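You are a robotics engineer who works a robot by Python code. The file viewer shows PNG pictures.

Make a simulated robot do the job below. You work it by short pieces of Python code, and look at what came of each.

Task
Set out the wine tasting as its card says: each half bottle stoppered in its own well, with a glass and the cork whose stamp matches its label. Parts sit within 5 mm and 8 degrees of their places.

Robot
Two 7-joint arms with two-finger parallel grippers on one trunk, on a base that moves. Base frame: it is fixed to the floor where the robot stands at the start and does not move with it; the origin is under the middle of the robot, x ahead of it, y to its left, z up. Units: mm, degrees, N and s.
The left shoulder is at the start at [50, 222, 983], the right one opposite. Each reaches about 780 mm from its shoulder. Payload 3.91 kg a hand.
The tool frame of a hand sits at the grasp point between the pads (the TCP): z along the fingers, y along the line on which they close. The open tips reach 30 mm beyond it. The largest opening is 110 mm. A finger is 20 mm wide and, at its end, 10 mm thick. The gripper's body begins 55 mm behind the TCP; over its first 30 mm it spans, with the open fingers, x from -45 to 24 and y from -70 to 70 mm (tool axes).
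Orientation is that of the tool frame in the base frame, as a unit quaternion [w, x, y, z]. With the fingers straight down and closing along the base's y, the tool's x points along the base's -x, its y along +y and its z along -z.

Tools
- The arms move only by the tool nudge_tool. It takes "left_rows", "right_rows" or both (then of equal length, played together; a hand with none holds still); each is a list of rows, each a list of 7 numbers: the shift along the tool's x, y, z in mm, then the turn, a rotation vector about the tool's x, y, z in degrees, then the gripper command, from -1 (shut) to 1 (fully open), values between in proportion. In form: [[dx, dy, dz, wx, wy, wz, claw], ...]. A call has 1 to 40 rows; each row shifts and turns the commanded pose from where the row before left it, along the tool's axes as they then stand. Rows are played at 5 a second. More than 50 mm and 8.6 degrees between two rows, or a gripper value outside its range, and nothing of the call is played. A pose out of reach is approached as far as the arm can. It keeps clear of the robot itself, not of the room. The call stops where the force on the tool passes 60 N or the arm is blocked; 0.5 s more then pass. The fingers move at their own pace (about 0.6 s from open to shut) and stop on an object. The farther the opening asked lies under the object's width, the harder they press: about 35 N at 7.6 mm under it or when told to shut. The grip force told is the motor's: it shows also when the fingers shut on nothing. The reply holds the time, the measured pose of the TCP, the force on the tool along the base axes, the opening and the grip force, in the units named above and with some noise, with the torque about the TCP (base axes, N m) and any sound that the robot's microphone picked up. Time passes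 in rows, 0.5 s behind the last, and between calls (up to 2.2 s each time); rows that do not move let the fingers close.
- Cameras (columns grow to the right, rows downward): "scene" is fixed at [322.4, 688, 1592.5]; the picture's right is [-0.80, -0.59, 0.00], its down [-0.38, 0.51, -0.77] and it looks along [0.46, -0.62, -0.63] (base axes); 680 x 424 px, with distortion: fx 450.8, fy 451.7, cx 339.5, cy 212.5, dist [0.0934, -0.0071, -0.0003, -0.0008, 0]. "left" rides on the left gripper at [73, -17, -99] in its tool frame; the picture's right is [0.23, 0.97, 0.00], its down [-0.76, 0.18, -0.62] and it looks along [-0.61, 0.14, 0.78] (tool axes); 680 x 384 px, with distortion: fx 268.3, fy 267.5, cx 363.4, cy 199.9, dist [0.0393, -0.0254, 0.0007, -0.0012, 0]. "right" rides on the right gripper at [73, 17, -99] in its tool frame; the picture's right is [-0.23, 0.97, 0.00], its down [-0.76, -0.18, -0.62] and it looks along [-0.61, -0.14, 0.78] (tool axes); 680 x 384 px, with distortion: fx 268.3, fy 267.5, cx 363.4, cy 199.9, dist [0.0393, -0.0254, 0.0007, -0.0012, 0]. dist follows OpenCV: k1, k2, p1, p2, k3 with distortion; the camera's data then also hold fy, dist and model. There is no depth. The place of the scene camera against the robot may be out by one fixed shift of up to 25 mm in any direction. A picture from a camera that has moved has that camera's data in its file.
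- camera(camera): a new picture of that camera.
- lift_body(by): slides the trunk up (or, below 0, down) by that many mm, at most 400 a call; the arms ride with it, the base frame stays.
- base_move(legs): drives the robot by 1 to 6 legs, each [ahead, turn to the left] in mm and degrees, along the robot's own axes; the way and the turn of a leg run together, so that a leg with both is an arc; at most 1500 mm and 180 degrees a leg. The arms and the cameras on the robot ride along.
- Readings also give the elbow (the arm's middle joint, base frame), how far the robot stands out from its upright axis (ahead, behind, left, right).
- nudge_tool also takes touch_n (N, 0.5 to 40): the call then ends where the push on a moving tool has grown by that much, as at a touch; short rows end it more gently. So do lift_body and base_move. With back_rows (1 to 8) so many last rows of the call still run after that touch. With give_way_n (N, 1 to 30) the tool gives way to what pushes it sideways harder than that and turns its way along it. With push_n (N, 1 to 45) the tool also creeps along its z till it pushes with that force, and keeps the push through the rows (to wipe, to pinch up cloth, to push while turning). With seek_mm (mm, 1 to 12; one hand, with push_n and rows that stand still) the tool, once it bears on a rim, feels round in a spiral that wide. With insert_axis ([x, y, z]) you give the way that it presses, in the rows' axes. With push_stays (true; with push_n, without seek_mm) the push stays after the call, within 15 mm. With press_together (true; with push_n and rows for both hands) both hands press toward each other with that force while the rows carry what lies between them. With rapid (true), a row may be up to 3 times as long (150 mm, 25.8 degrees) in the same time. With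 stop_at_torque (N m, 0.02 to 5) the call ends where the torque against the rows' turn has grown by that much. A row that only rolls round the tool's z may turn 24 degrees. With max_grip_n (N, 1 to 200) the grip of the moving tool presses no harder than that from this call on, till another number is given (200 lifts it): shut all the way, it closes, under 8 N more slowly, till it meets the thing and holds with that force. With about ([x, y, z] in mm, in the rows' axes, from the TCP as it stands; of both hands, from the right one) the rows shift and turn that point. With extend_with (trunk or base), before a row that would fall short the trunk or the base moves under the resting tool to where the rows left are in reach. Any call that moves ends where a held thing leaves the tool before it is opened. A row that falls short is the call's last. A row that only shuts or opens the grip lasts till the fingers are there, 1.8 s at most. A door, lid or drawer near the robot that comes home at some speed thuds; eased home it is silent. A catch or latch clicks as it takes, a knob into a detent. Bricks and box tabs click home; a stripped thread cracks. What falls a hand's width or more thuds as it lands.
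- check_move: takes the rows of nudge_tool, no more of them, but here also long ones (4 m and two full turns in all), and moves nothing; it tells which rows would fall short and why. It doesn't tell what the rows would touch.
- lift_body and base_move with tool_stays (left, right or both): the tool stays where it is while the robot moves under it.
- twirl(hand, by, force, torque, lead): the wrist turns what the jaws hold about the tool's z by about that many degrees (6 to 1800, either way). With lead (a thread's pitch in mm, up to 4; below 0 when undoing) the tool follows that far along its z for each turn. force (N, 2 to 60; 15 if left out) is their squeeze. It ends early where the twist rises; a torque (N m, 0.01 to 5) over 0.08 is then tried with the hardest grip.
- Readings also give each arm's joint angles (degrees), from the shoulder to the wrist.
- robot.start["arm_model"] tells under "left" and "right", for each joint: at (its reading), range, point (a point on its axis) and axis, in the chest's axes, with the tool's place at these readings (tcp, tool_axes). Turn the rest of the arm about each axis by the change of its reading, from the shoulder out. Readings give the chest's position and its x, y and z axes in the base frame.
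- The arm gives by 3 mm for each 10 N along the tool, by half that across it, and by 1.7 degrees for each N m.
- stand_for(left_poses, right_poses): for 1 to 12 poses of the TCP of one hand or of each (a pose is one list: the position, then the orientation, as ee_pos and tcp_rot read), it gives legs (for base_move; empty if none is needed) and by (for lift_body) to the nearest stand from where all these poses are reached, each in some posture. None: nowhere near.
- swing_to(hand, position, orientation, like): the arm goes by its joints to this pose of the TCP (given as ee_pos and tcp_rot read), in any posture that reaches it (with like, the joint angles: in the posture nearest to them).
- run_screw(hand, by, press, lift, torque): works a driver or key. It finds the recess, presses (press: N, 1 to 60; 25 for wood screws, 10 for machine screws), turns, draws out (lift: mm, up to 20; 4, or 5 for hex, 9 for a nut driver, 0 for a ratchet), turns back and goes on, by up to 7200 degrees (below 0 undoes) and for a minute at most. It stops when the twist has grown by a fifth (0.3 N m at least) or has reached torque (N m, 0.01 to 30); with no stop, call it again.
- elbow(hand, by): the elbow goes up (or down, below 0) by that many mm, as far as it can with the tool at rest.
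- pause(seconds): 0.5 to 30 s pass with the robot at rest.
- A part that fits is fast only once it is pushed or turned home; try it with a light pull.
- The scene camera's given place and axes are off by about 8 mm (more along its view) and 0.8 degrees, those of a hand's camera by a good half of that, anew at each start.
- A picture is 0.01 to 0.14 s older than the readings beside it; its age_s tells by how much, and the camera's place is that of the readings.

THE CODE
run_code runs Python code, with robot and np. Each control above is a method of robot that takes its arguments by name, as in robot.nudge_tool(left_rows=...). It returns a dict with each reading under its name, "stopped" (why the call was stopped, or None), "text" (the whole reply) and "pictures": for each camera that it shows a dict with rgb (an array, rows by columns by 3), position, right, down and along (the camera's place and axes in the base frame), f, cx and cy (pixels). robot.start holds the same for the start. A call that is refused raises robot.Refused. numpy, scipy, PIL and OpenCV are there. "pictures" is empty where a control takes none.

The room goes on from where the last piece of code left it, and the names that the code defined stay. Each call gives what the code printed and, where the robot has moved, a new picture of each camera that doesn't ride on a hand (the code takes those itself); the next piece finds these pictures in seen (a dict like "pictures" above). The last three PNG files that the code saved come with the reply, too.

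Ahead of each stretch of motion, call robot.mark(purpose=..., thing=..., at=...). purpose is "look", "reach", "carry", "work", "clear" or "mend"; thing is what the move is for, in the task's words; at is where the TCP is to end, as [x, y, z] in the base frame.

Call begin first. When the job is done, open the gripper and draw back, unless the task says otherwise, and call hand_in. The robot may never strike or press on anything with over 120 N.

Request:
begin()

```text
The code runs in /workdir/runs/start0.
time: 0.0
left_ee_pos: [337.7, 51.8, 1082.1]
left_tcp_rot: [0.0, 0.0, 1.0, 0.0]
left_ft_force: [0.2, -1.2, -0.9]
left_wrist_torque: [-0.05, 0.0, -0.02]
left_finger_gap: 109.7
left_grip_force: 0.1
left_joint angles: [121.9, 19.6, -72.3, 90.2, -56.6, 115.2, -96.8]
left_elbow: [287.4, 303.3, 1139.0]
right_ee_pos: [332.5, -326.5, 1123.0]
right_tcp_rot: [-0.001, 0.0, 1.0, 0.001]
right_ft_force: [0.5, -0.2, 0.5]
right_wrist_torque: [-0.02, 0.0, -0.01]
right_finger_gap: 110.1
right_grip_force: 0.0
right_joint angles: [-6.9, 133.5, 38.4, 88.8, -43.4, 111.6, -153.7]
right_elbow: [90.6, -429.9, 1194.2]
trunk travel left (down, up): [-225.0, 257.0]
robot x, y, heading: [1.4, 1.8, -0.1]
stands out: [382.0, 293.0, 370.0, 503.0]
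chest position: [-0.5, 0.8, 983.2]
chest axes: [[1.0, 0.0, 0.0], [0.0, 1.0, 0.0], [0.0, 0.0, 1.0]]
at 0 s; pictures: scene
```

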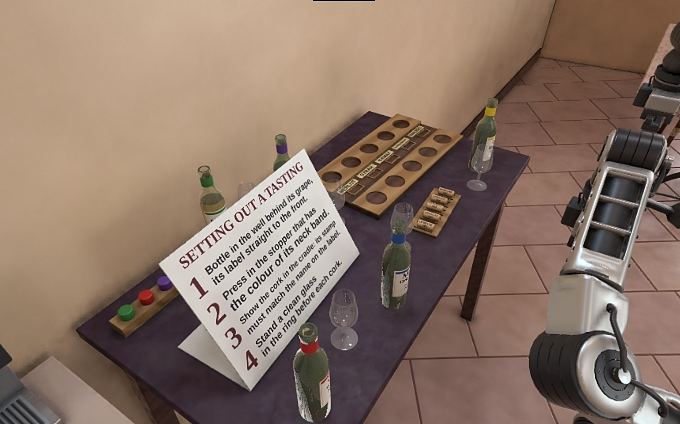

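```python
import numpy as np, cv2
from PIL import Image
print(robot.start.keys())
print(robot.start['arm_model'])
p=robot.start['pictures']['scene']
print({k:v for k,v in p.items() if k!='rgb'})
def save(p,name,scale=2,crop=None):
    im=p['rgb'] if isinstance(p,dict) else p
    if crop: im=im[crop[1]:crop[3],crop[0]:crop[2]]
    im=cv2.resize(im,None,fx=scale,fy=scale,interpolation=cv2.INTER_CUBIC)
    Image.fromarray(im).save(name)
L=robot.camera(camera='left')['pictures']['left']
R=robot.camera(camera='right')['pictures']['right']
save(p,'s.png',2.5); save(L,'l.png'); save(R,'r.png')
print({k:v for k,v in L.items() if k!='rgb'})
print({k:v for k,v in R.items() if k!='rgb'})
```

```text
dict_keys(['stopped', 'text', 'time', 'left_ee_pos', 'left_tcp_rot', 'left_ft_force', 'left_wrist_torque', 'left_finger_gap', 'left_grip_force', 'left_joint angles', 'left_elbow', 'right_ee_pos', 'right_tcp_rot', 'right_ft_force', 'right_wrist_torque', 'right_finger_gap', 'right_grip_force', 'right_joint angles', 'right_elbow', 'trunk travel left (down, up)', 'robot x, y, heading', 'stands out', 'chest position', 'chest axes', 'pictures', 'arm_model'])
{'left': {'at': [121.85, 19.56, -72.29, 90.18, -56.57, 115.16, -96.83], 'range': [[-66.0, 170.0], [-23.0, 147.0], [-147.0, 147.0], [2.0, 144.0], [-164.0, 164.0], [-115.0, 115.0], [-172.0, 172.0]], 'point': [[50.0, 157.8, 0.0], [50.0, 222.2, 0.0], [121.5, 252.1, 44.4], [290.4, 303.9, 156.5], [316.4, 227.7, 205.7], [337.5, 51.7, 288.9], [337.5, 51.7, 233.9]], 'axis': [[0.0, -1.0, 0.0], [-0.5277, 0.0, 0.8494], [-0.8004, -0.3348, -0.4973], [0.5892, -0.2866, -0.7554], [-0.1078, 0.8987, -0.425], [0.9929, 0.1191, 0.0], [0.0, -0.0001, 1.0]], 'slides': [False, False, False, False, False, False, False], 'tcp': [337.5, 51.7, 98.9], 'tool_axes': [[-1.0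, -0.0002, 0.0], [-0.0002, 1.0, 0.0001], [0.0, 0.0001, -1.0]]}, 'right': {'at': [-6.9, 133.5, 38.43, 88.79, -43.4, 111.57, -153.69], 'range': [[-66.0, 170.0], [-23.0, 147.0], [-147.0, 147.0], [2.0, 144.0], [-164.0, 164.0], [-115.0, 115.0], [-172.0, 172.0]], 'point': [[50.0, -157.8, 0.0], [50.0, -222.2, 0.0], [57.4, -287.0, 61.0], [91.3, -429.6, 210.4], [169.4, -406.2, 257.8], [332.6, -325.5, 329.9], [332.6, -325.5, 274.9]], 'axis': [[0.0, -1.0, 0.0], [-0.9927, 0.0, 0.1202], [0.0827, -0.7254, 0.6833], [-0.5488, 0.5392, 0.6388], [0.8334, 0.4124, 0.3678], [-0.4435, 0.8963, 0.0], [0.0002, 0.0, -1.0]], 'slides': [False, False, False, False, False, False, False], 'tcp': [332.6, -325.5, 139.9], 'tool_axes': [[-1.0, -0.0003, -0.0002], [-0.0003, 1.0, 0.0], [0.0002, 0.0, -1.0]]}}
{'position': array([ 322.4,  688. , 1592.5]), 'right': array([-0.8041, -0.5945,  0.    ]), 'down': array([-0.3765,  0.5092, -0.7739]), 'along': array([ 0.4601, -0.6223, -0.6333]), 'f': 450.8, 'cx': 339.5, 'cy': 212.5, 'fy': 451.7, 'dist': array([ 0.0934, -0.0071, -0.0003, -0.0008,  0.    ]), 'model': 'radial', 'age_s': 0.064}
{'position': array([ 263.7,   35.3, 1181.2]), 'right': array([-2.281e-01,  9.736e-01,  8.000e-04]), 'down': array([0.7622, 0.178 , 0.6224]), 'along': array([ 0.6059,  0.1426, -0.7826]), 'f': 268.3, 'cx': 363.4, 'cy': 199.9, 'fy': 267.5, 'dist': array([ 0.0393, -0.0254,  0.0007, -0.0012,  0.    ]), 'model': 'radial', 'age_s': 0.083}
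{'position': array([ 259.5, -308.3, 1223. ]), 'right': array([ 2.273e-01,  9.738e-01, -8.000e-04]), 'down': array([ 0.7616, -0.1772,  0.6233]), 'along': array([ 0.6068, -0.1423, -0.7819]), 'f': 268.3, 'cx': 363.4, 'cy': 199.9, 'fy': 267.5, 'dist': array([ 0.0393, -0.0254,  0.0007, -0.0012,  0.    ]), 'model': 'radial', 'age_s': 0.064}
at 0 s; pictures: s.png, l.png, r.png
```

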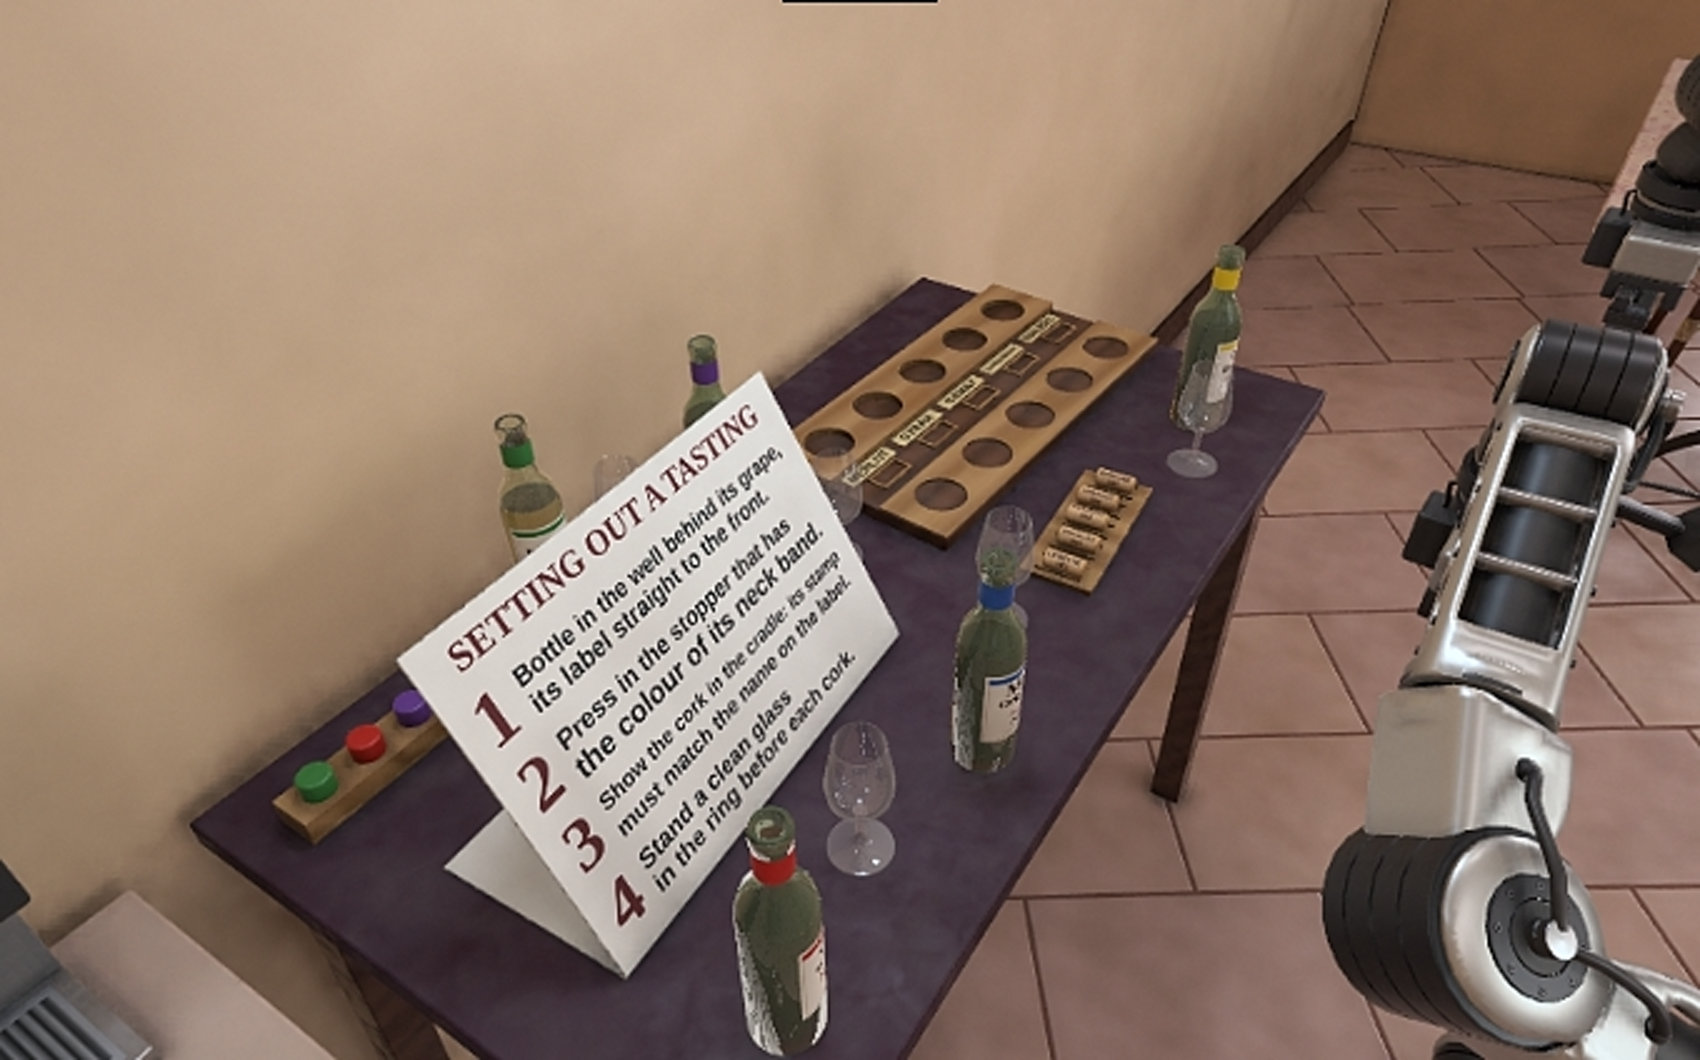

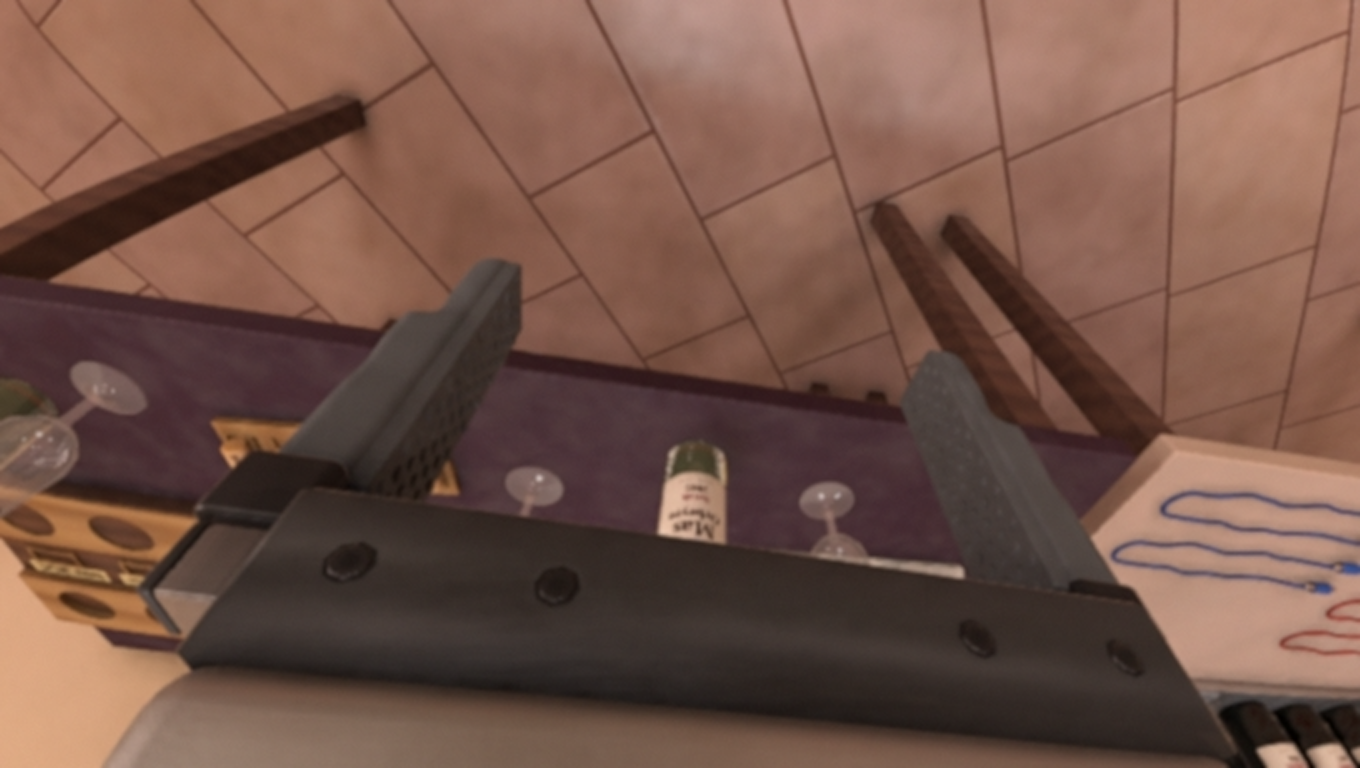

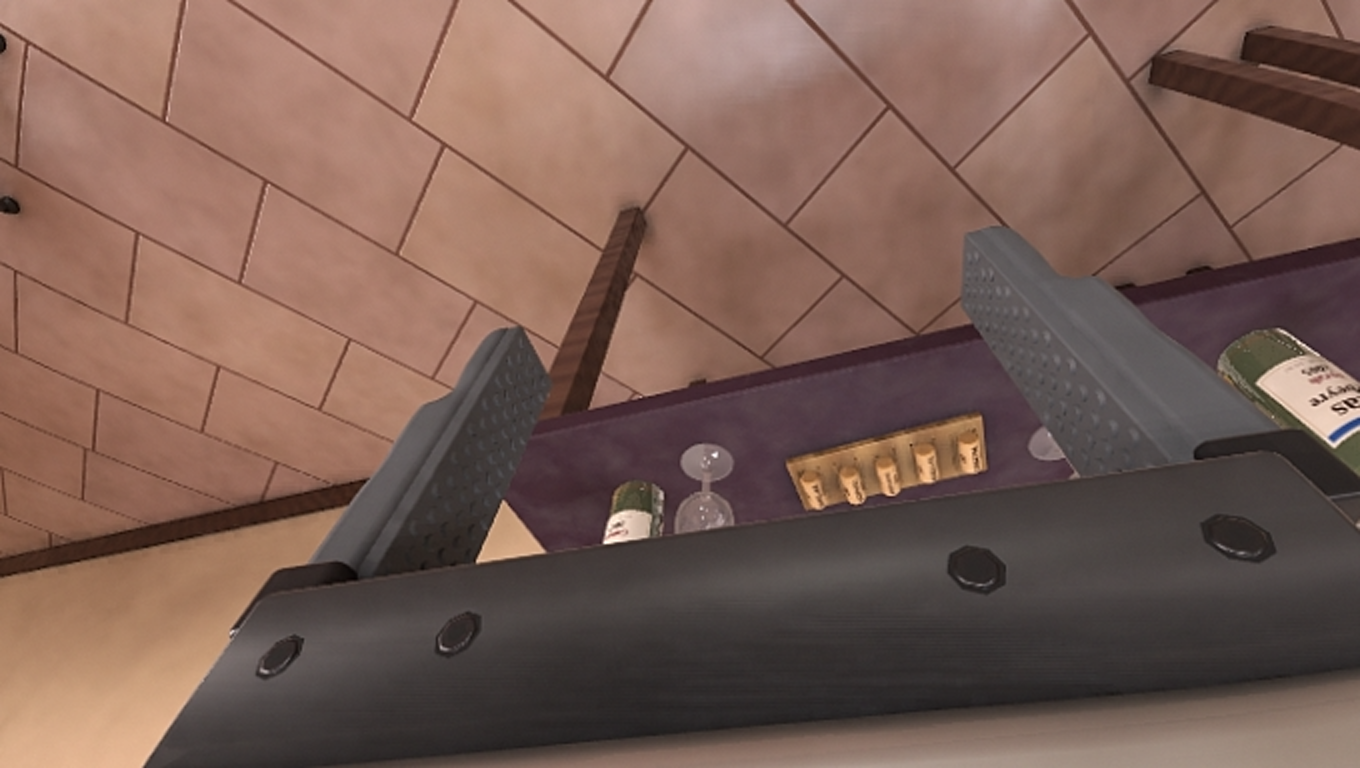

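```python
def avg(cam,n=6):
    ps=[robot.camera(camera=cam)['pictures'][cam] for i in range(n)]
    q=dict(ps[-1]); q['rgb']=np.clip(np.mean([x['rgb'].astype(float) for x in ps],0)+.5,0,255).astype(np.uint8)
    for k in ['position','right','down','along']: q[k]=np.mean([x[k] for x in ps],0)
    return q
S0=avg('scene',8); L0=avg('left',4); R0=avg('right',4)
save(S0,'a.png',7,(310,95,540,245)); save(S0,'b.png',6,(270,190,450,424)); save(S0,'c.png',6,(70,120,330,350))
```

```text
at 0 s; pictures: a.png, b.png, c.png
```

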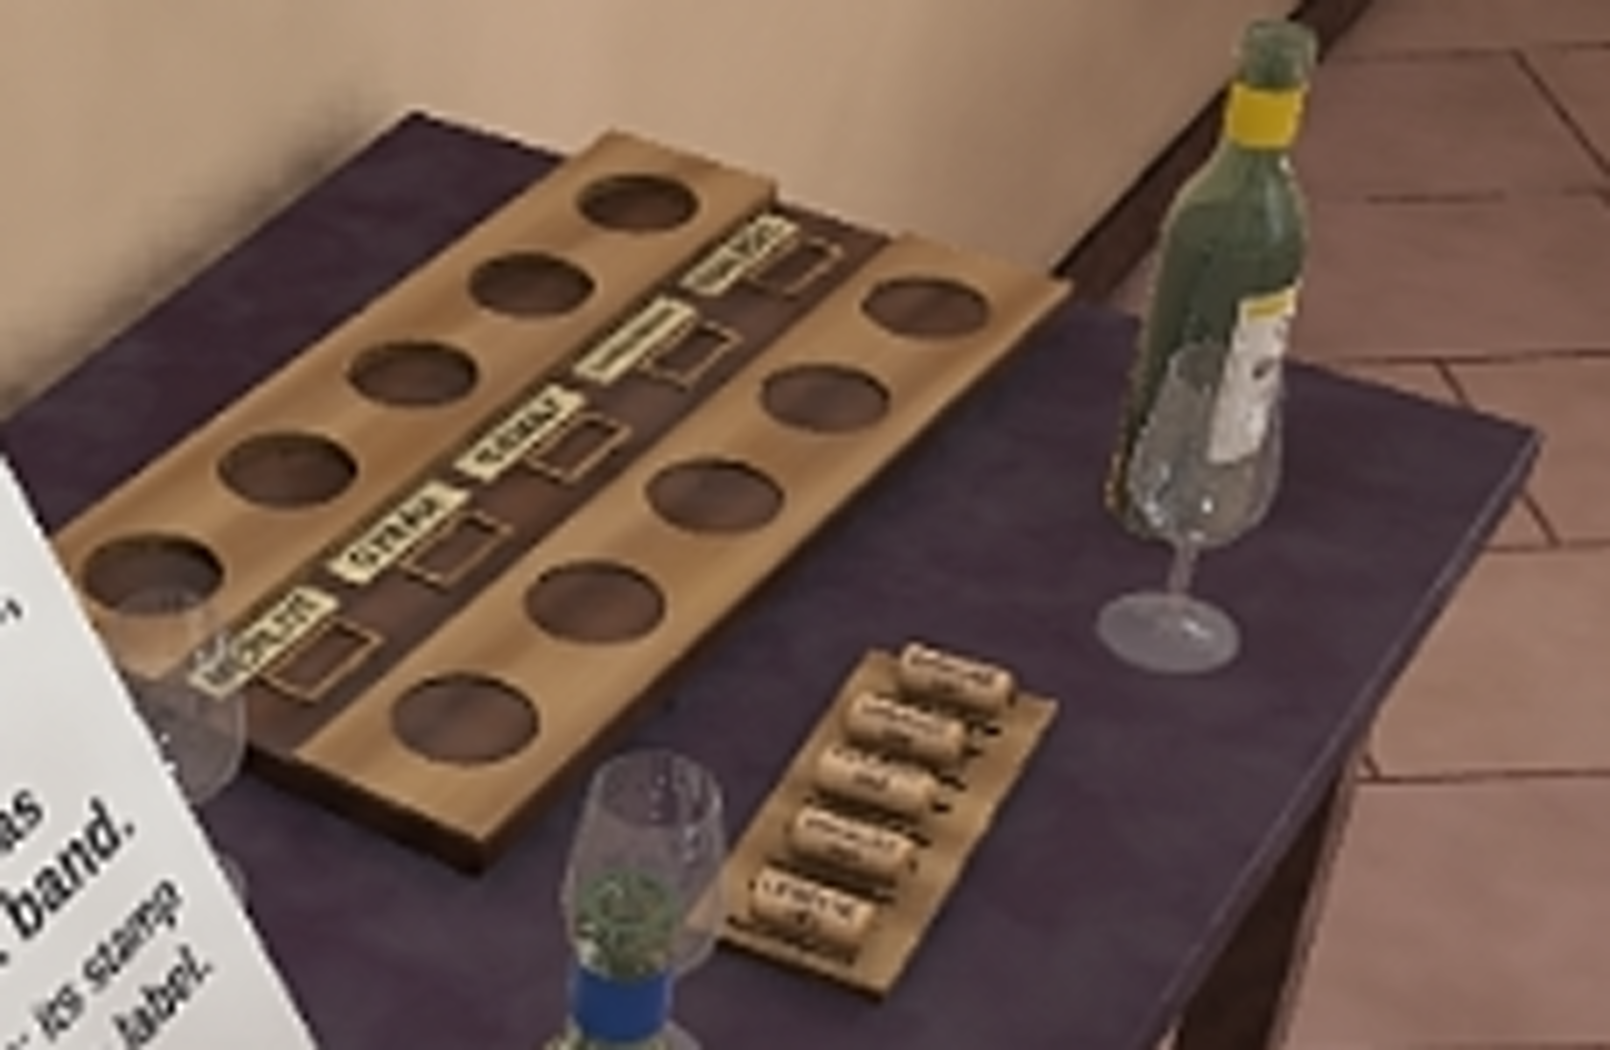

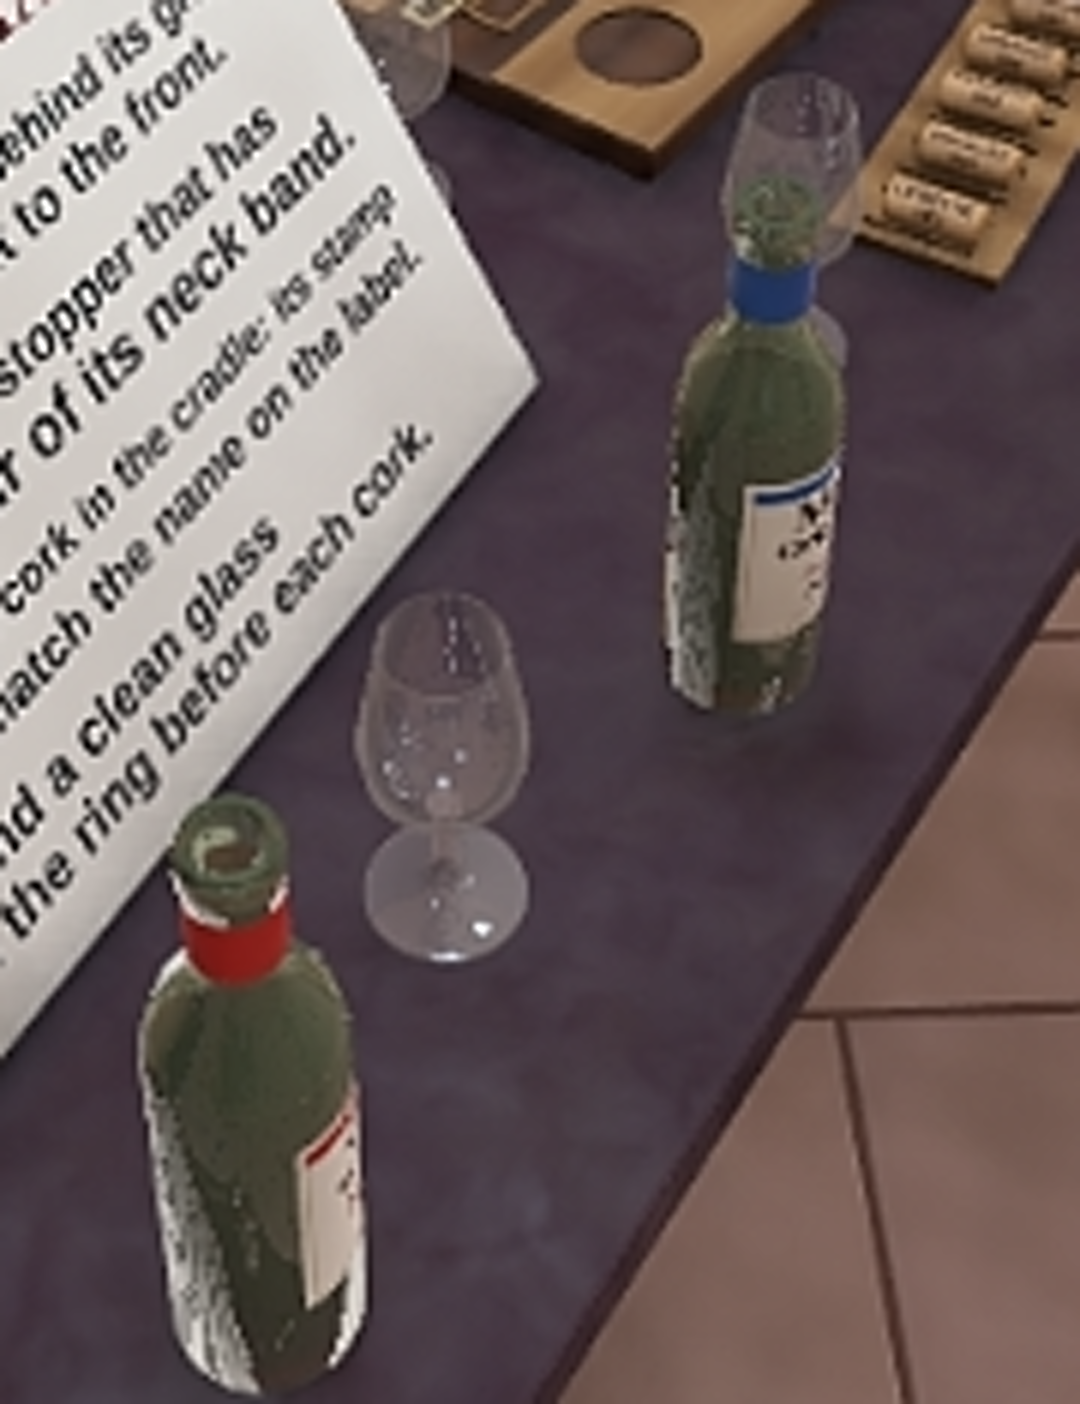

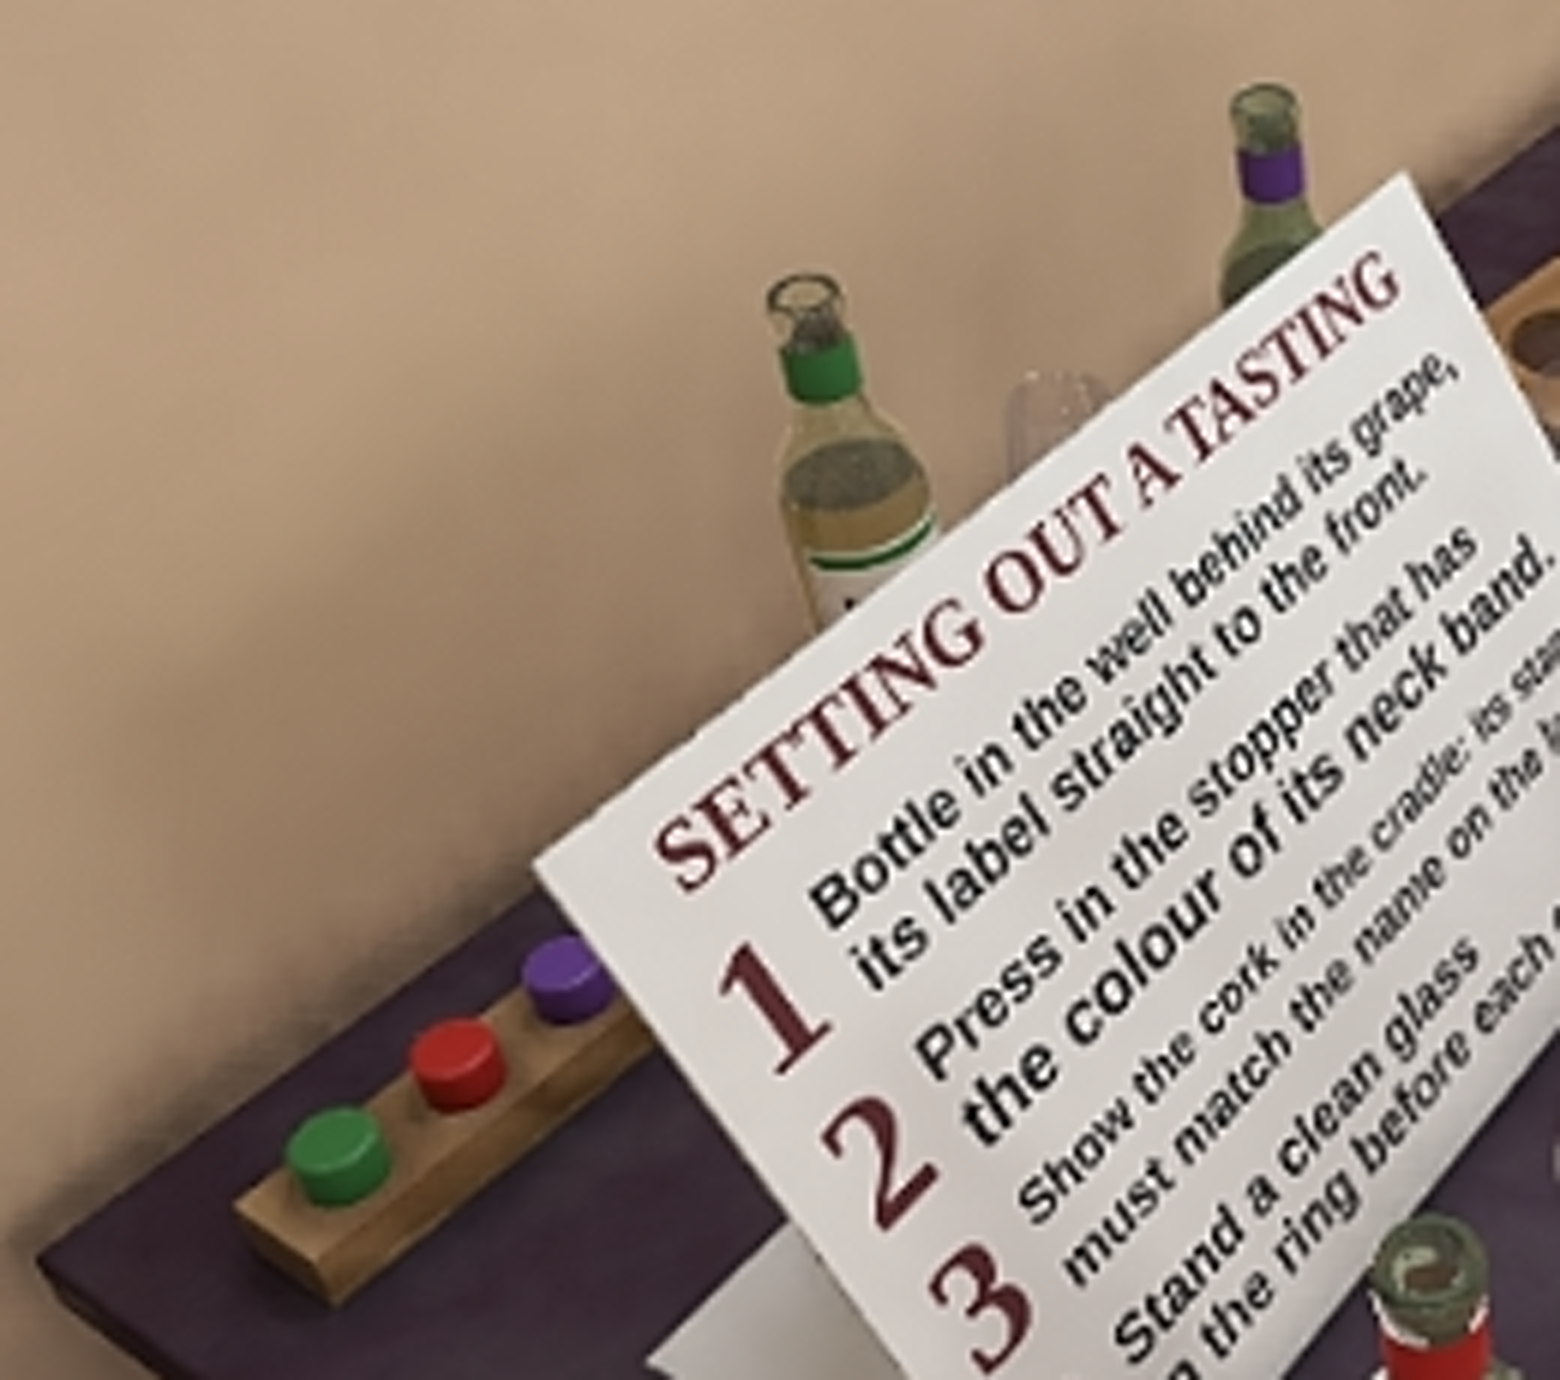

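```python
from scipy.spatial.transform import Rotation as Rot
from scipy.optimize import least_squares
np.set_printoptions(precision=1,suppress=True,linewidth=160)
def Kof(p): return np.array([[p['f'],0,p['cx']],[0,p['fy'],p['cy']],[0,0,1.]])
def Rof(p):
    M=np.array([p['right'],p['down'],p['along']],float).T
    u,s,vt=np.linalg.svd(M); return u@vt
def ray(p,uv):
    n=cv2.undistortPoints(np.array(uv,float).reshape(1,1,2),Kof(p),np.array(p['dist'],float)).ravel()
    d=Rof(p)@np.array([n[0],n[1],1.]); return d/np.linalg.norm(d)
def onz(p,uv,z):
    d=ray(p,uv); o=np.array(p['position'],float); return o+d*(z-o[2])/d[2]
def proj(p,X):
    X=np.atleast_2d(np.array(X,float)); Xc=(X-p['position'])@Rof(p)
    return cv2.projectPoints(Xc.reshape(-1,1,3),np.zeros(3),np.zeros(3),Kof(p),np.array(p['dist'],float))[0].reshape(-1,2)
def tri(obs):
    A=np.zeros((3,3));b=np.zeros(3)
    for p,uv in obs:
        d=ray(p,uv);M=np.eye(3)-np.outer(d,d);A+=M;b+=M@p['position']
    X=np.linalg.solve(A,b)
    return X,[np.round(proj(p,X)[0]-uv,1) for p,uv in obs]
def px(u,v,s,c=(0,0)): return np.array([c[0]+(u+.5)/s-.5,c[1]+(v+.5)/s-.5])
A=lambda u,v:px(u,v,7,(310,95)); B=lambda u,v:px(u,v,6,(270,190)); C=lambda u,v:px(u,v,6,(70,120)); H=lambda u,v:px(u,v,2); SS=lambda u,v:px(u,v,2.5)
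print('glass foot',tri([(S0,A(1168,632)),(R0,H(707,462)),(L0,H(108,388))]))
print('glass foot',tri([(S0,B(446,890)),(L0,H(827,499))]))
print('tray',tri([(S0,A(1057,703)),(R0,H(786,462)),(L0,H(212,421))]))
print('tray',tri([(S0,A(884,990)),(R0,H(982,415))]))
print('leg',tri([(S0,SS(1170,800)),(R0,H(632,208)),(L0,H(350,98))]))
```

```text
glass foot (array([ 649. , -417.4,  815. ]), [array([-2.2, -1.2]), array([ 2. , -1.9]), array([-5.3, -2.4])])
glass foot (array([648.9, 233.8, 809.9]), [array([-0.8, -2.3]), array([ 1.3, -1.9])])
tray (array([ 661.4, -334.9,  822. ]), [array([-2.2, -1.1]), array([ 2.1, -1.8]), array([-5.1, -2.3])])
tray (array([ 636.6, -144.4,  821.9]), [array([-1.1, -2.1]), array([ 0.4, -3.1])])
leg (array([ 608.8, -607.7,   21.7]), [array([-0.8, -1.3]), array([-0.1, -0.6]), array([ 0.7, -0.7])])
at 0 s; pictures: none, as the robot has not moved
```

```python
zt=808
for n,uv in dict(c1=SS(192,825),c2=SS(922,278),c3=SS(1325,393),e=SS(905,1045),cardL=SS(627,977),cardR=SS(899,634),cardback=SS(445,868)).items(): print(n,onz(S0,uv,zt))
for n,uv in dict(w1=A(153,573),w2=A(287,470),w3=A(413,374),w4=A(531,285),w5=A(638,203)).items(): print(n,onz(S0,uv,zt+25))
for n,uv in dict(r1=A(465,718),r2=A(595,602),r3=A(714,496),r4=A(825,398),r5=A(925,307)).items(): print(n,onz(S0,uv,zt+18))
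for n,uv in dict(red=B(231,840),blue=B(778,205),yel=A(1278,40),green=C(805,293),pur=C(1264,103)).items(): print(n,onz(S0,uv,zt+240),onz(S0,uv,zt+220))
for n,uv in dict(red=B(272,1320),blue=B(742,660),yel=A(1175,490)).items(): print(n,onz(S0,uv,zt))
for n,uv in dict(g=C(337,1140),r=C(455,1047),p=C(568,965)).items(): print(n,onz(S0,uv,zt+45))
for n,uv in dict(g=C(533,864),r=C(1406,172)).items(): print(n,[onz(S0,uv,zt+h) for h in (200,250,300)])
def ortho(p,z,x0,x1,y0,y1,s=1):
    # picture: up=+x, left=+y
    xs=np.arange(x1,x0,-1/s); ys=np.arange(y1,y0,-1/s)
    X,Y=np.meshgrid(xs,ys,indexing='ij'); P=np.stack([X,Y,np.full_like(X,z)],-1).reshape(-1,3)
    uv=proj(p,P).reshape(X.shape+(2,)).astype(np.float32)
    return cv2.remap(p['rgb'],uv[...,0],uv[...,1],cv2.INTER_CUBIC)
Image.fromarray(ortho(S0,zt+15,450,1150,-700,600,1.2)).save('o.png')
```

```text
c1 [1098.6  536.5  808. ]
c2 [1162.7 -632.3  808. ]
c3 [ 572.2 -665.1  808. ]
e [525.3 348.2 808. ]
cardL [717.7 427.6 808. ]
cardR [758.4  15.9 808. ]
cardback [900.5 446.5 808. ]
w1 [ 992.8 -178.8  833. ]
w2 [ 993.3 -276.8  833. ]
w3 [ 993.2 -376.5  833. ]
w4 [ 992.7 -477.3  833. ]
w5 [ 992.7 -577.   833. ]
r1 [ 837.4 -180.4  826. ]
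r2 [ 837.1 -279.9  826. ]
r3 [ 836.8 -379.4  826. ]
r4 [ 836.1 -479.8  826. ]
r5 [ 836.6 -579.9  826. ]
red [ 596.3  393.7 1048. ] [ 606.3  382.9 1028. ]
blue [ 609.7  113.6 1048. ] [ 620.2   92.5 1028. ]
yel [ 670.6 -471.2 1048. ] [ 683.4 -513.8 1028. ]
green [1040.2  206.2 1048. ] [1066.5  188.5 1028. ]
pur [1000.9    8.  1048. ] [1025.8  -17.  1028. ]
red [600.  385.7 808. ]
blue [615.7  90.8 808. ]
yel [ 686.  -528.9  808. ]
g [1022.3  464.7  853. ]
r [1025.7  418.1  853. ]
p [1026.4  372.   853. ]
g [array([ 920.3,  419.4, 1008. ]), array([ 869.1,  442.4, 1058. ]), array([ 818. ,  465.3, 1108. ])]
r [array([ 966.4,  -35.2, 1008. ]), array([ 911.3,   26.7, 1058. ]), array([ 856.2,   88.5, 1108. ])]
at 0 s; pictures: o.png
```

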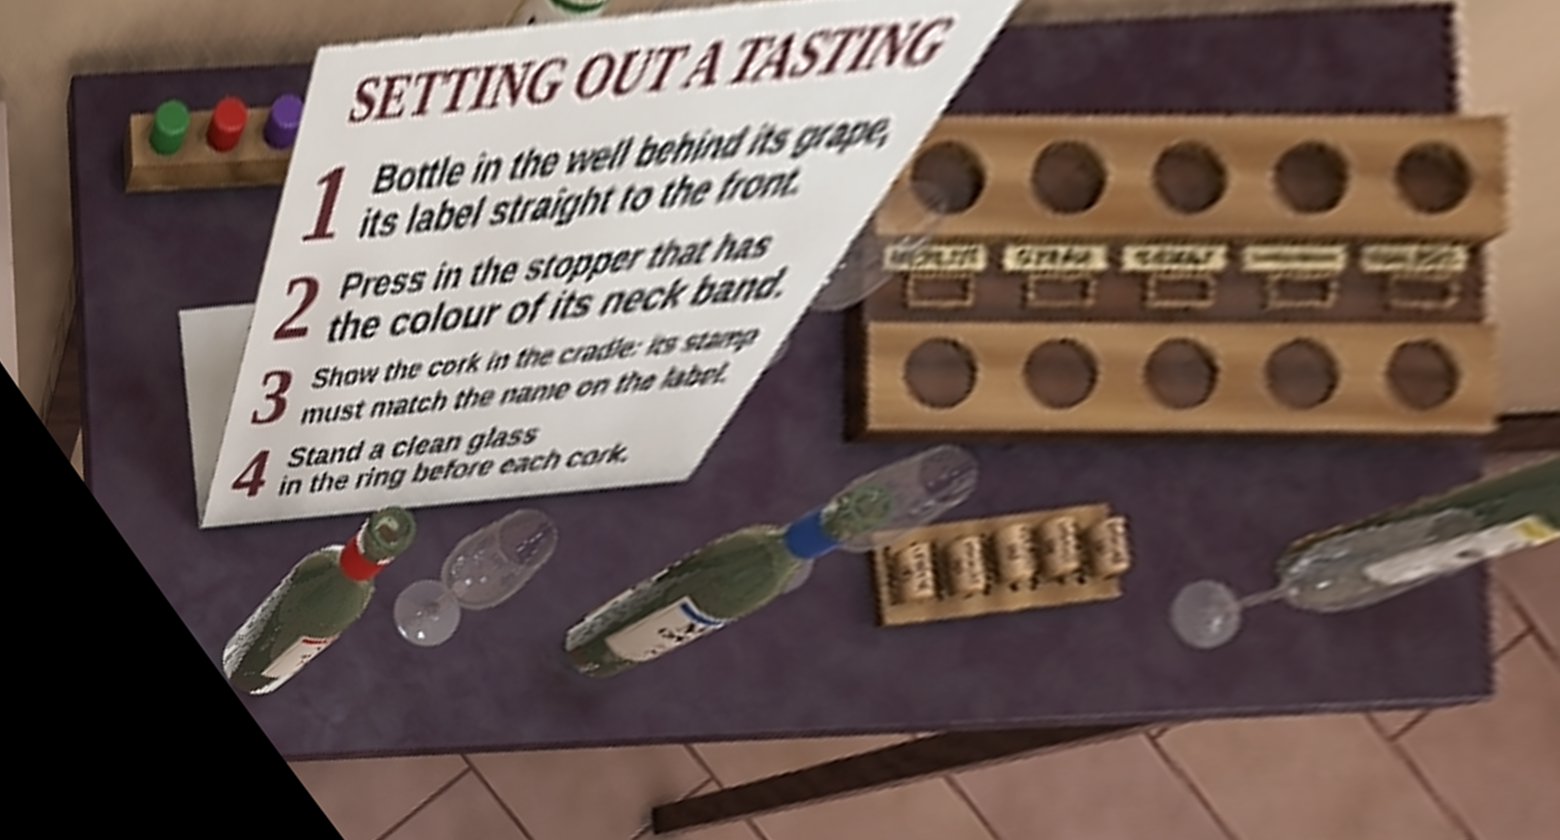

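```python
def q2R(q): return Rot.from_quat([q[1],q[2],q[3],q[0]]).as_matrix()
def R2q(R):
    q=Rot.from_matrix(R).as_quat(); return [q[3],q[0],q[1],q[2]]
Rz=lambda a:Rot.from_euler('z',a,degrees=True).as_matrix()
Ry=lambda a:Rot.from_euler('y',a,degrees=True).as_matrix()
Rx=lambda a:Rot.from_euler('x',a,degrees=True).as_matrix()
RD=np.diag([-1.,1,-1])
def ori(yaw=0,tilt=0,flip=False):
    # tool z leans from straight down toward heading 'yaw' by tilt; flip: camera on far/upper side
    return Rz(yaw)@Ry(-tilt)@RD@(Rz(180) if flip else np.eye(3))
def pose(p,R): return [float(v) for v in list(p)+R2q(R)]
for nm,h,p,R in [('stop down','left',(1025,372,850),ori()),('stop down f','left',(1025,372,850),ori(0,0,True)),('well down','right',(993,-378,1030),ori()),('well down','left',(993,-378,1030),ori()),('well hor','right',(993,-378,950),ori(0,90,True)),('far','left',(1100,0,1100),ori()),('far','left',(1200,0,1100),ori()),('far','left',(1300,0,1100),ori()),('far','left',(1500,0,1100),ori())]:
    try:
        r=robot.stand_for(**{h+'_poses':[pose(p,R)]}); print(nm,h,p,r['text'] if isinstance(r,dict) and 'text' in r else r)
    except Exception as e: print(nm,e)
print(tri([(S0,SS(130,893)),(L0,H(1085,520))]))
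print(onz(L0,H(1163,435),800),onz(L0,H(1163,435),850),onz(L0,H(1163,435),750), onz(L0,H(880,205),0),onz(L0,H(950,218),0))
```

```text
stop down left (1025, 372, 850) legs: [[0.0, 21.8], [403.9, 0.0], [0.0, -81.8]]
by: -100.0
stop down f left (1025, 372, 850) legs: [[0.0, 21.8], [403.9, 0.0], [0.0, -81.8]]
by: -100.0
well down right (993, -378, 1030) legs: [[0.0, -38.7], [480.2, 0.0], [0.0, 68.7]]
by: 200.0
well down left (993, -378, 1030) legs: [[0.0, -38.7], [480.2, 0.0], [0.0, -21.3]]
by: 100.0
well hor right (993, -378, 950) legs: [[0.0, -14.0], [309.2, 0.0], [0.0, 14.0]]
by: 0.0
far left (1100, 0, 1100) legs: [[0.0, 11.3], [382.4, 0.0], [0.0, -101.3]]
by: 200.0
far left (1200, 0, 1100) legs: None
by: None
far left (1300, 0, 1100) legs: None
by: None
far left (1500, 0, 1100) legs: None
by: None
(array([819. , 613.4, 841.1]), [array([65.8, 78.9]), array([-6. , 64.7])])
[505.7 515.4 800. ] [474.  452.5 850. ] [537.5 578.4 750. ] [573.7 449.5   0. ] [565.8 610.7   0. ]
at 0 s; pictures: scene
```

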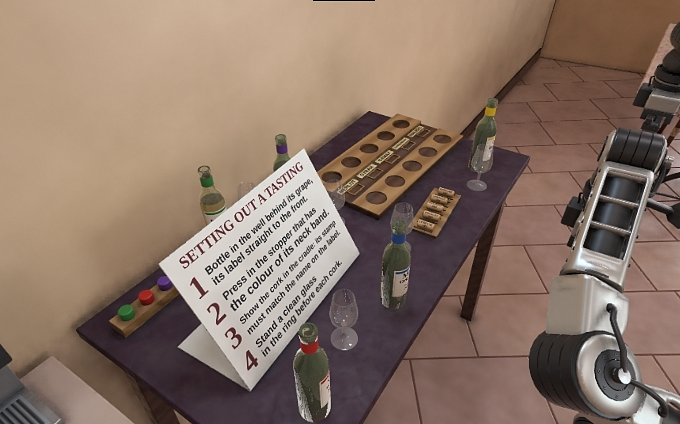

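```python
AM=robot.start['arm_model']
def fk(h,q):
    m=AM[h]; Rm=np.eye(3); t=np.zeros(3); pts=[]; axs=[]
    for i in range(7):
        a=np.array(m['axis'][i]);a=a/np.linalg.norm(a); p=np.array(m['point'][i])
        pts.append(Rm@p+t); axs.append(Rm@a)
        Ri=Rot.from_rotvec(a*np.radians(q[i]-m['at'][i])).as_matrix()
        t=Rm@(p-Ri@p)+t; Rm=Rm@Ri
    return Rm@np.array(m['tcp'])+t, Rm@np.array(m['tool_axes']).T, np.array(pts), np.array(axs)
for h in ('left','right'):
    P,Rm,pts,axs=fk(h,np.zeros(7)); print(h,P,Rm.round(2)); print(pts); print(axs)
r=robot.check_move(right_rows=[[0,0,-100,0,-30,0,1]]); print(r)
r=robot.check_move(right_rows=[[-600,0,0,0,0,0,1]]); print(r['text'])
r=robot.check_move(right_rows=[[0,0,0,0,0,170,1]]); print(r['text'])
r=robot.check_move(right_rows=[[0,0,0,0,0,-170,1]]); print(r['text'])
r=robot.camera(camera='right'); print(r.keys()); print(r['text'])
print([m for m in dir(robot) if not m.startswith('_')])
save(R0,'a.png',8,(280,200,400,290)); save(R0,'b.png',8,(380,195,510,270)); save(R0,'c.png',8,(590,150,680,250))
```

```text
left [  50.   222.2 -775.6] [[-1.  0.  0.]
 [ 0.  1. -0.]
 [-0. -0. -1.]]
[[  50.   157.8    0. ]
 [  50.   222.2    0. ]
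 [  50.   222.2  -89.3]
 [  70.   222.2 -297.6]
 [  49.9  222.2 -389.8]
 [  50.   222.2 -585.6]
 [  50.   222.2 -640.6]]
[[ 0. -1.  0.]
 [ 1.  0.  0.]
 [-0.  0.  1.]
 [-0. -1.  0.]
 [-0.  0.  1.]
 [-0. -1.  0.]
 [-0.  0.  1.]]
right [  49.9 -222.  -775.6] [[-1.  0. -0.]
 [ 0.  1.  0.]
 [ 0.  0. -1.]]
[[  50.  -157.8    0. ]
 [  50.  -222.2    0. ]
 [  50.  -222.2  -89.3]
 [  70.  -222.1 -297.6]
 [  50.1 -222.1 -389.8]
 [  50.  -222.1 -585.6]
 [  50.  -222.1 -640.6]]
[[ 0. -1.  0.]
 [-1.  0.  0.]
 [-0.  0. -1.]
 [-0. -1. -0.]
 [-0.  0. -1.]
 [-0. -1. -0.]
 [-0.  0. -1.]]
{'stopped': None, 'text': 'every row is in reach', 'every row is in reach': '', 'pictures': {}}
right hand would fall short: row 1 (row 1: joint 2, 6 at its end (1 is at the shoulder); short by 461.0 mm and 0.0 degrees; no clear posture reaches the last pose from here; it does with the base 450.0 mm ahead and 0.0 to the left and the trunk moved by 150.0; with extend_with the robot looks for a place from which the rows are in reach)
every row is in reach
right hand would fall short: row 1 (row 1: joint 6, 7 at its end (1 is at the shoulder); short by 2.0 mm and 146.0 degrees; another posture of the arm reaches the last pose; with extend_with the robot looks for a place from which the rows are in reach)
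dict_keys(['stopped', 'text', 'taken', 'pictures'])
taken
['Refused', 'start']
at 0 s; pictures: scene, a.png, b.png, c.png
```

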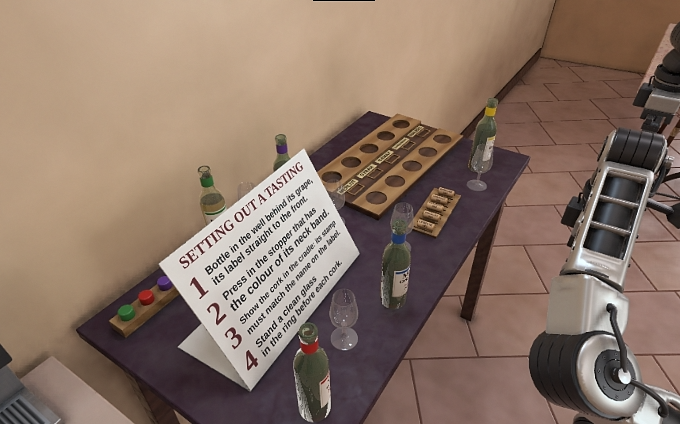

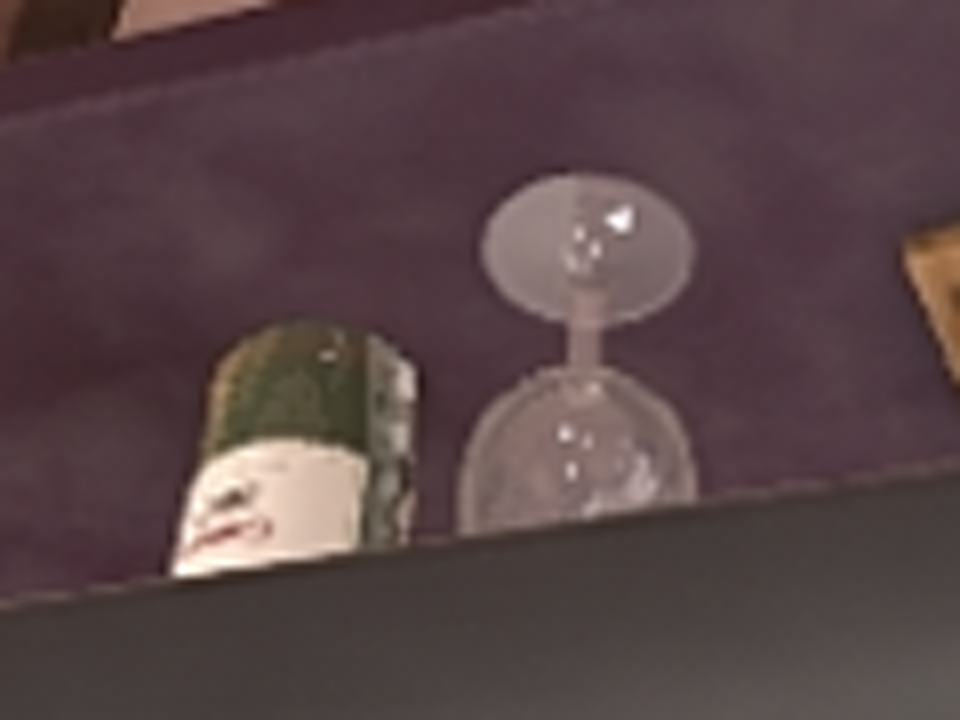

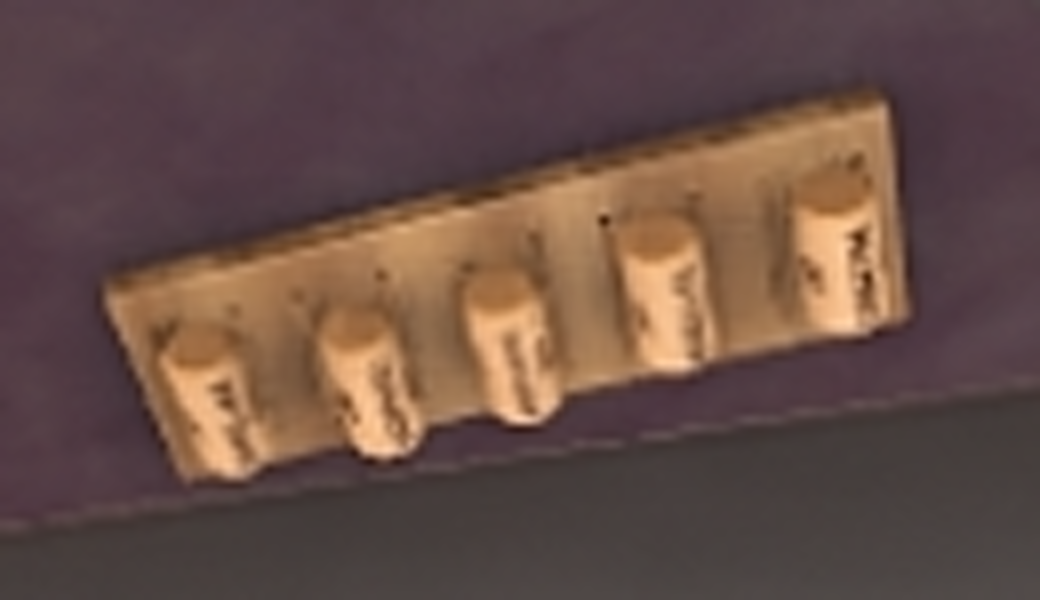

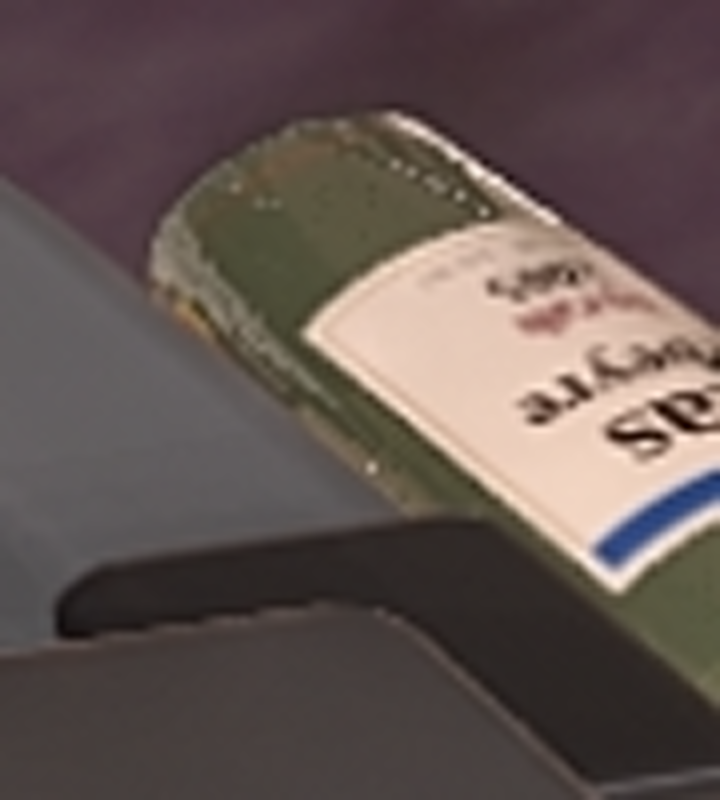

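```python
import time
def probe(x,y,th):
    Rb=Rz(th); o=np.array([x,y,0.])
    def mk(side):
        out=[]
        sh=np.array([50,222*side,1183.])
        for az in (-15*side,45*side,110*side):
            d=Rz(az)@np.array([1,0,0.])
            out.append(pose(o+Rb@(sh+d*735),Rb@ori(az,90,True)))
        return out
    r=robot.stand_for(left_poses=mk(1),right_poses=mk(-1))
    legs=r['legs']
    if legs is None: return None
    X=np.array([1.4,1.8]);a=-0.1
    for d,t in legs:
        X=X+d*np.array([np.cos(np.radians(a)),np.sin(np.radians(a))]); a+=t
    return X.round(),round(a),r['by']
for s in [(300,-150,0),(375,-150,0),(450,-150,0),(300,-150,90),(375,-150,90),(450,-150,90),(375,150,90),(375,300,90),(375,-375,90),(375,-525,90),(300,300,90),(300,-525,90)]:
    t=time.time(); print(s,probe(*s),round(time.time()-t,1))
```

```text
(300, -150, 0) (array([ 301., -149.]), 0, 200.0) 0.2
(375, -150, 0) (array([ 376., -149.]), 0, 200.0) 0.3
(450, -150, 0) None 0.2
(300, -150, 90) (array([ 301., -149.]), 90, 200.0) 0.2
(375, -150, 90) (array([ 376., -149.]), 90, 200.0) 0.2
(450, -150, 90) None 0.2
(375, 150, 90) (array([377., 151.]), 90, 200.0) 0.3
(375, 300, 90) None 0.2
(375, -375, 90) (array([ 376., -374.]), 90, 200.0) 0.2
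(375, -525, 90) None 0.2
(300, 300, 90) None 0.2
(300, -525, 90) (array([ 300., -524.]), 90, 200.0) 0.2
at 0 s; pictures: scene
```

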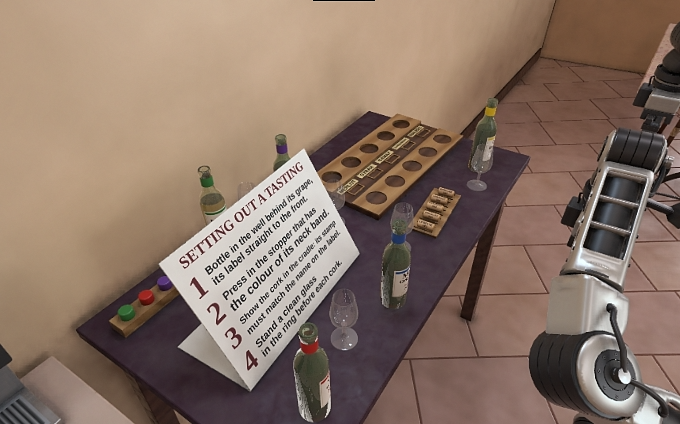

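```python
ys=list(range(-675,451,75))
print('      ',' '.join('%4d'%y for y in ys))
for th in (90,0,60):
  for x in (225,300,375):
    row=[]
    for y in ys:
        r=probe(x,y,th)
        row.append('   .' if r is None else ('   Y' if abs(r[0][0]-x)<20 and abs(r[0][1]-y)<20 and abs(r[1]-th)<5 else '   ?'))
    print('%2d %3d'%(th,x),' '.join(row))
```

```text
-675 -600 -525 -450 -375 -300 -225 -150  -75    0   75  150  225  300  375  450
90 225    Y    Y    Y    Y    Y    Y    Y    Y    Y    Y    Y    Y    Y    Y    Y    Y
90 300    Y    Y    Y    Y    Y    Y    Y    Y    Y    Y    Y    Y    Y    .    .    .
90 375    .    .    .    .    Y    Y    Y    Y    Y    Y    Y    Y    .    .    .    .
 0 225    Y    Y    Y    Y    Y    Y    Y    Y    Y    Y    Y    Y    Y    Y    Y    Y
 0 300    Y    Y    Y    Y    Y    Y    Y    Y    Y    Y    Y    Y    Y    .    .    .
 0 375    .    .    .    .    Y    Y    Y    Y    Y    Y    Y    Y    .    .    .    .
60 225    Y    Y    Y    Y    Y    Y    Y    Y    Y    Y    Y    Y    Y    Y    Y    Y
60 300    Y    Y    Y    Y    Y    Y    Y    Y    Y    Y    Y    Y    Y    .    .    .
60 375    .    .    .    .    Y    Y    .    .    .    .    .    .    .    .    .    .
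at 0 s; pictures: scene
```

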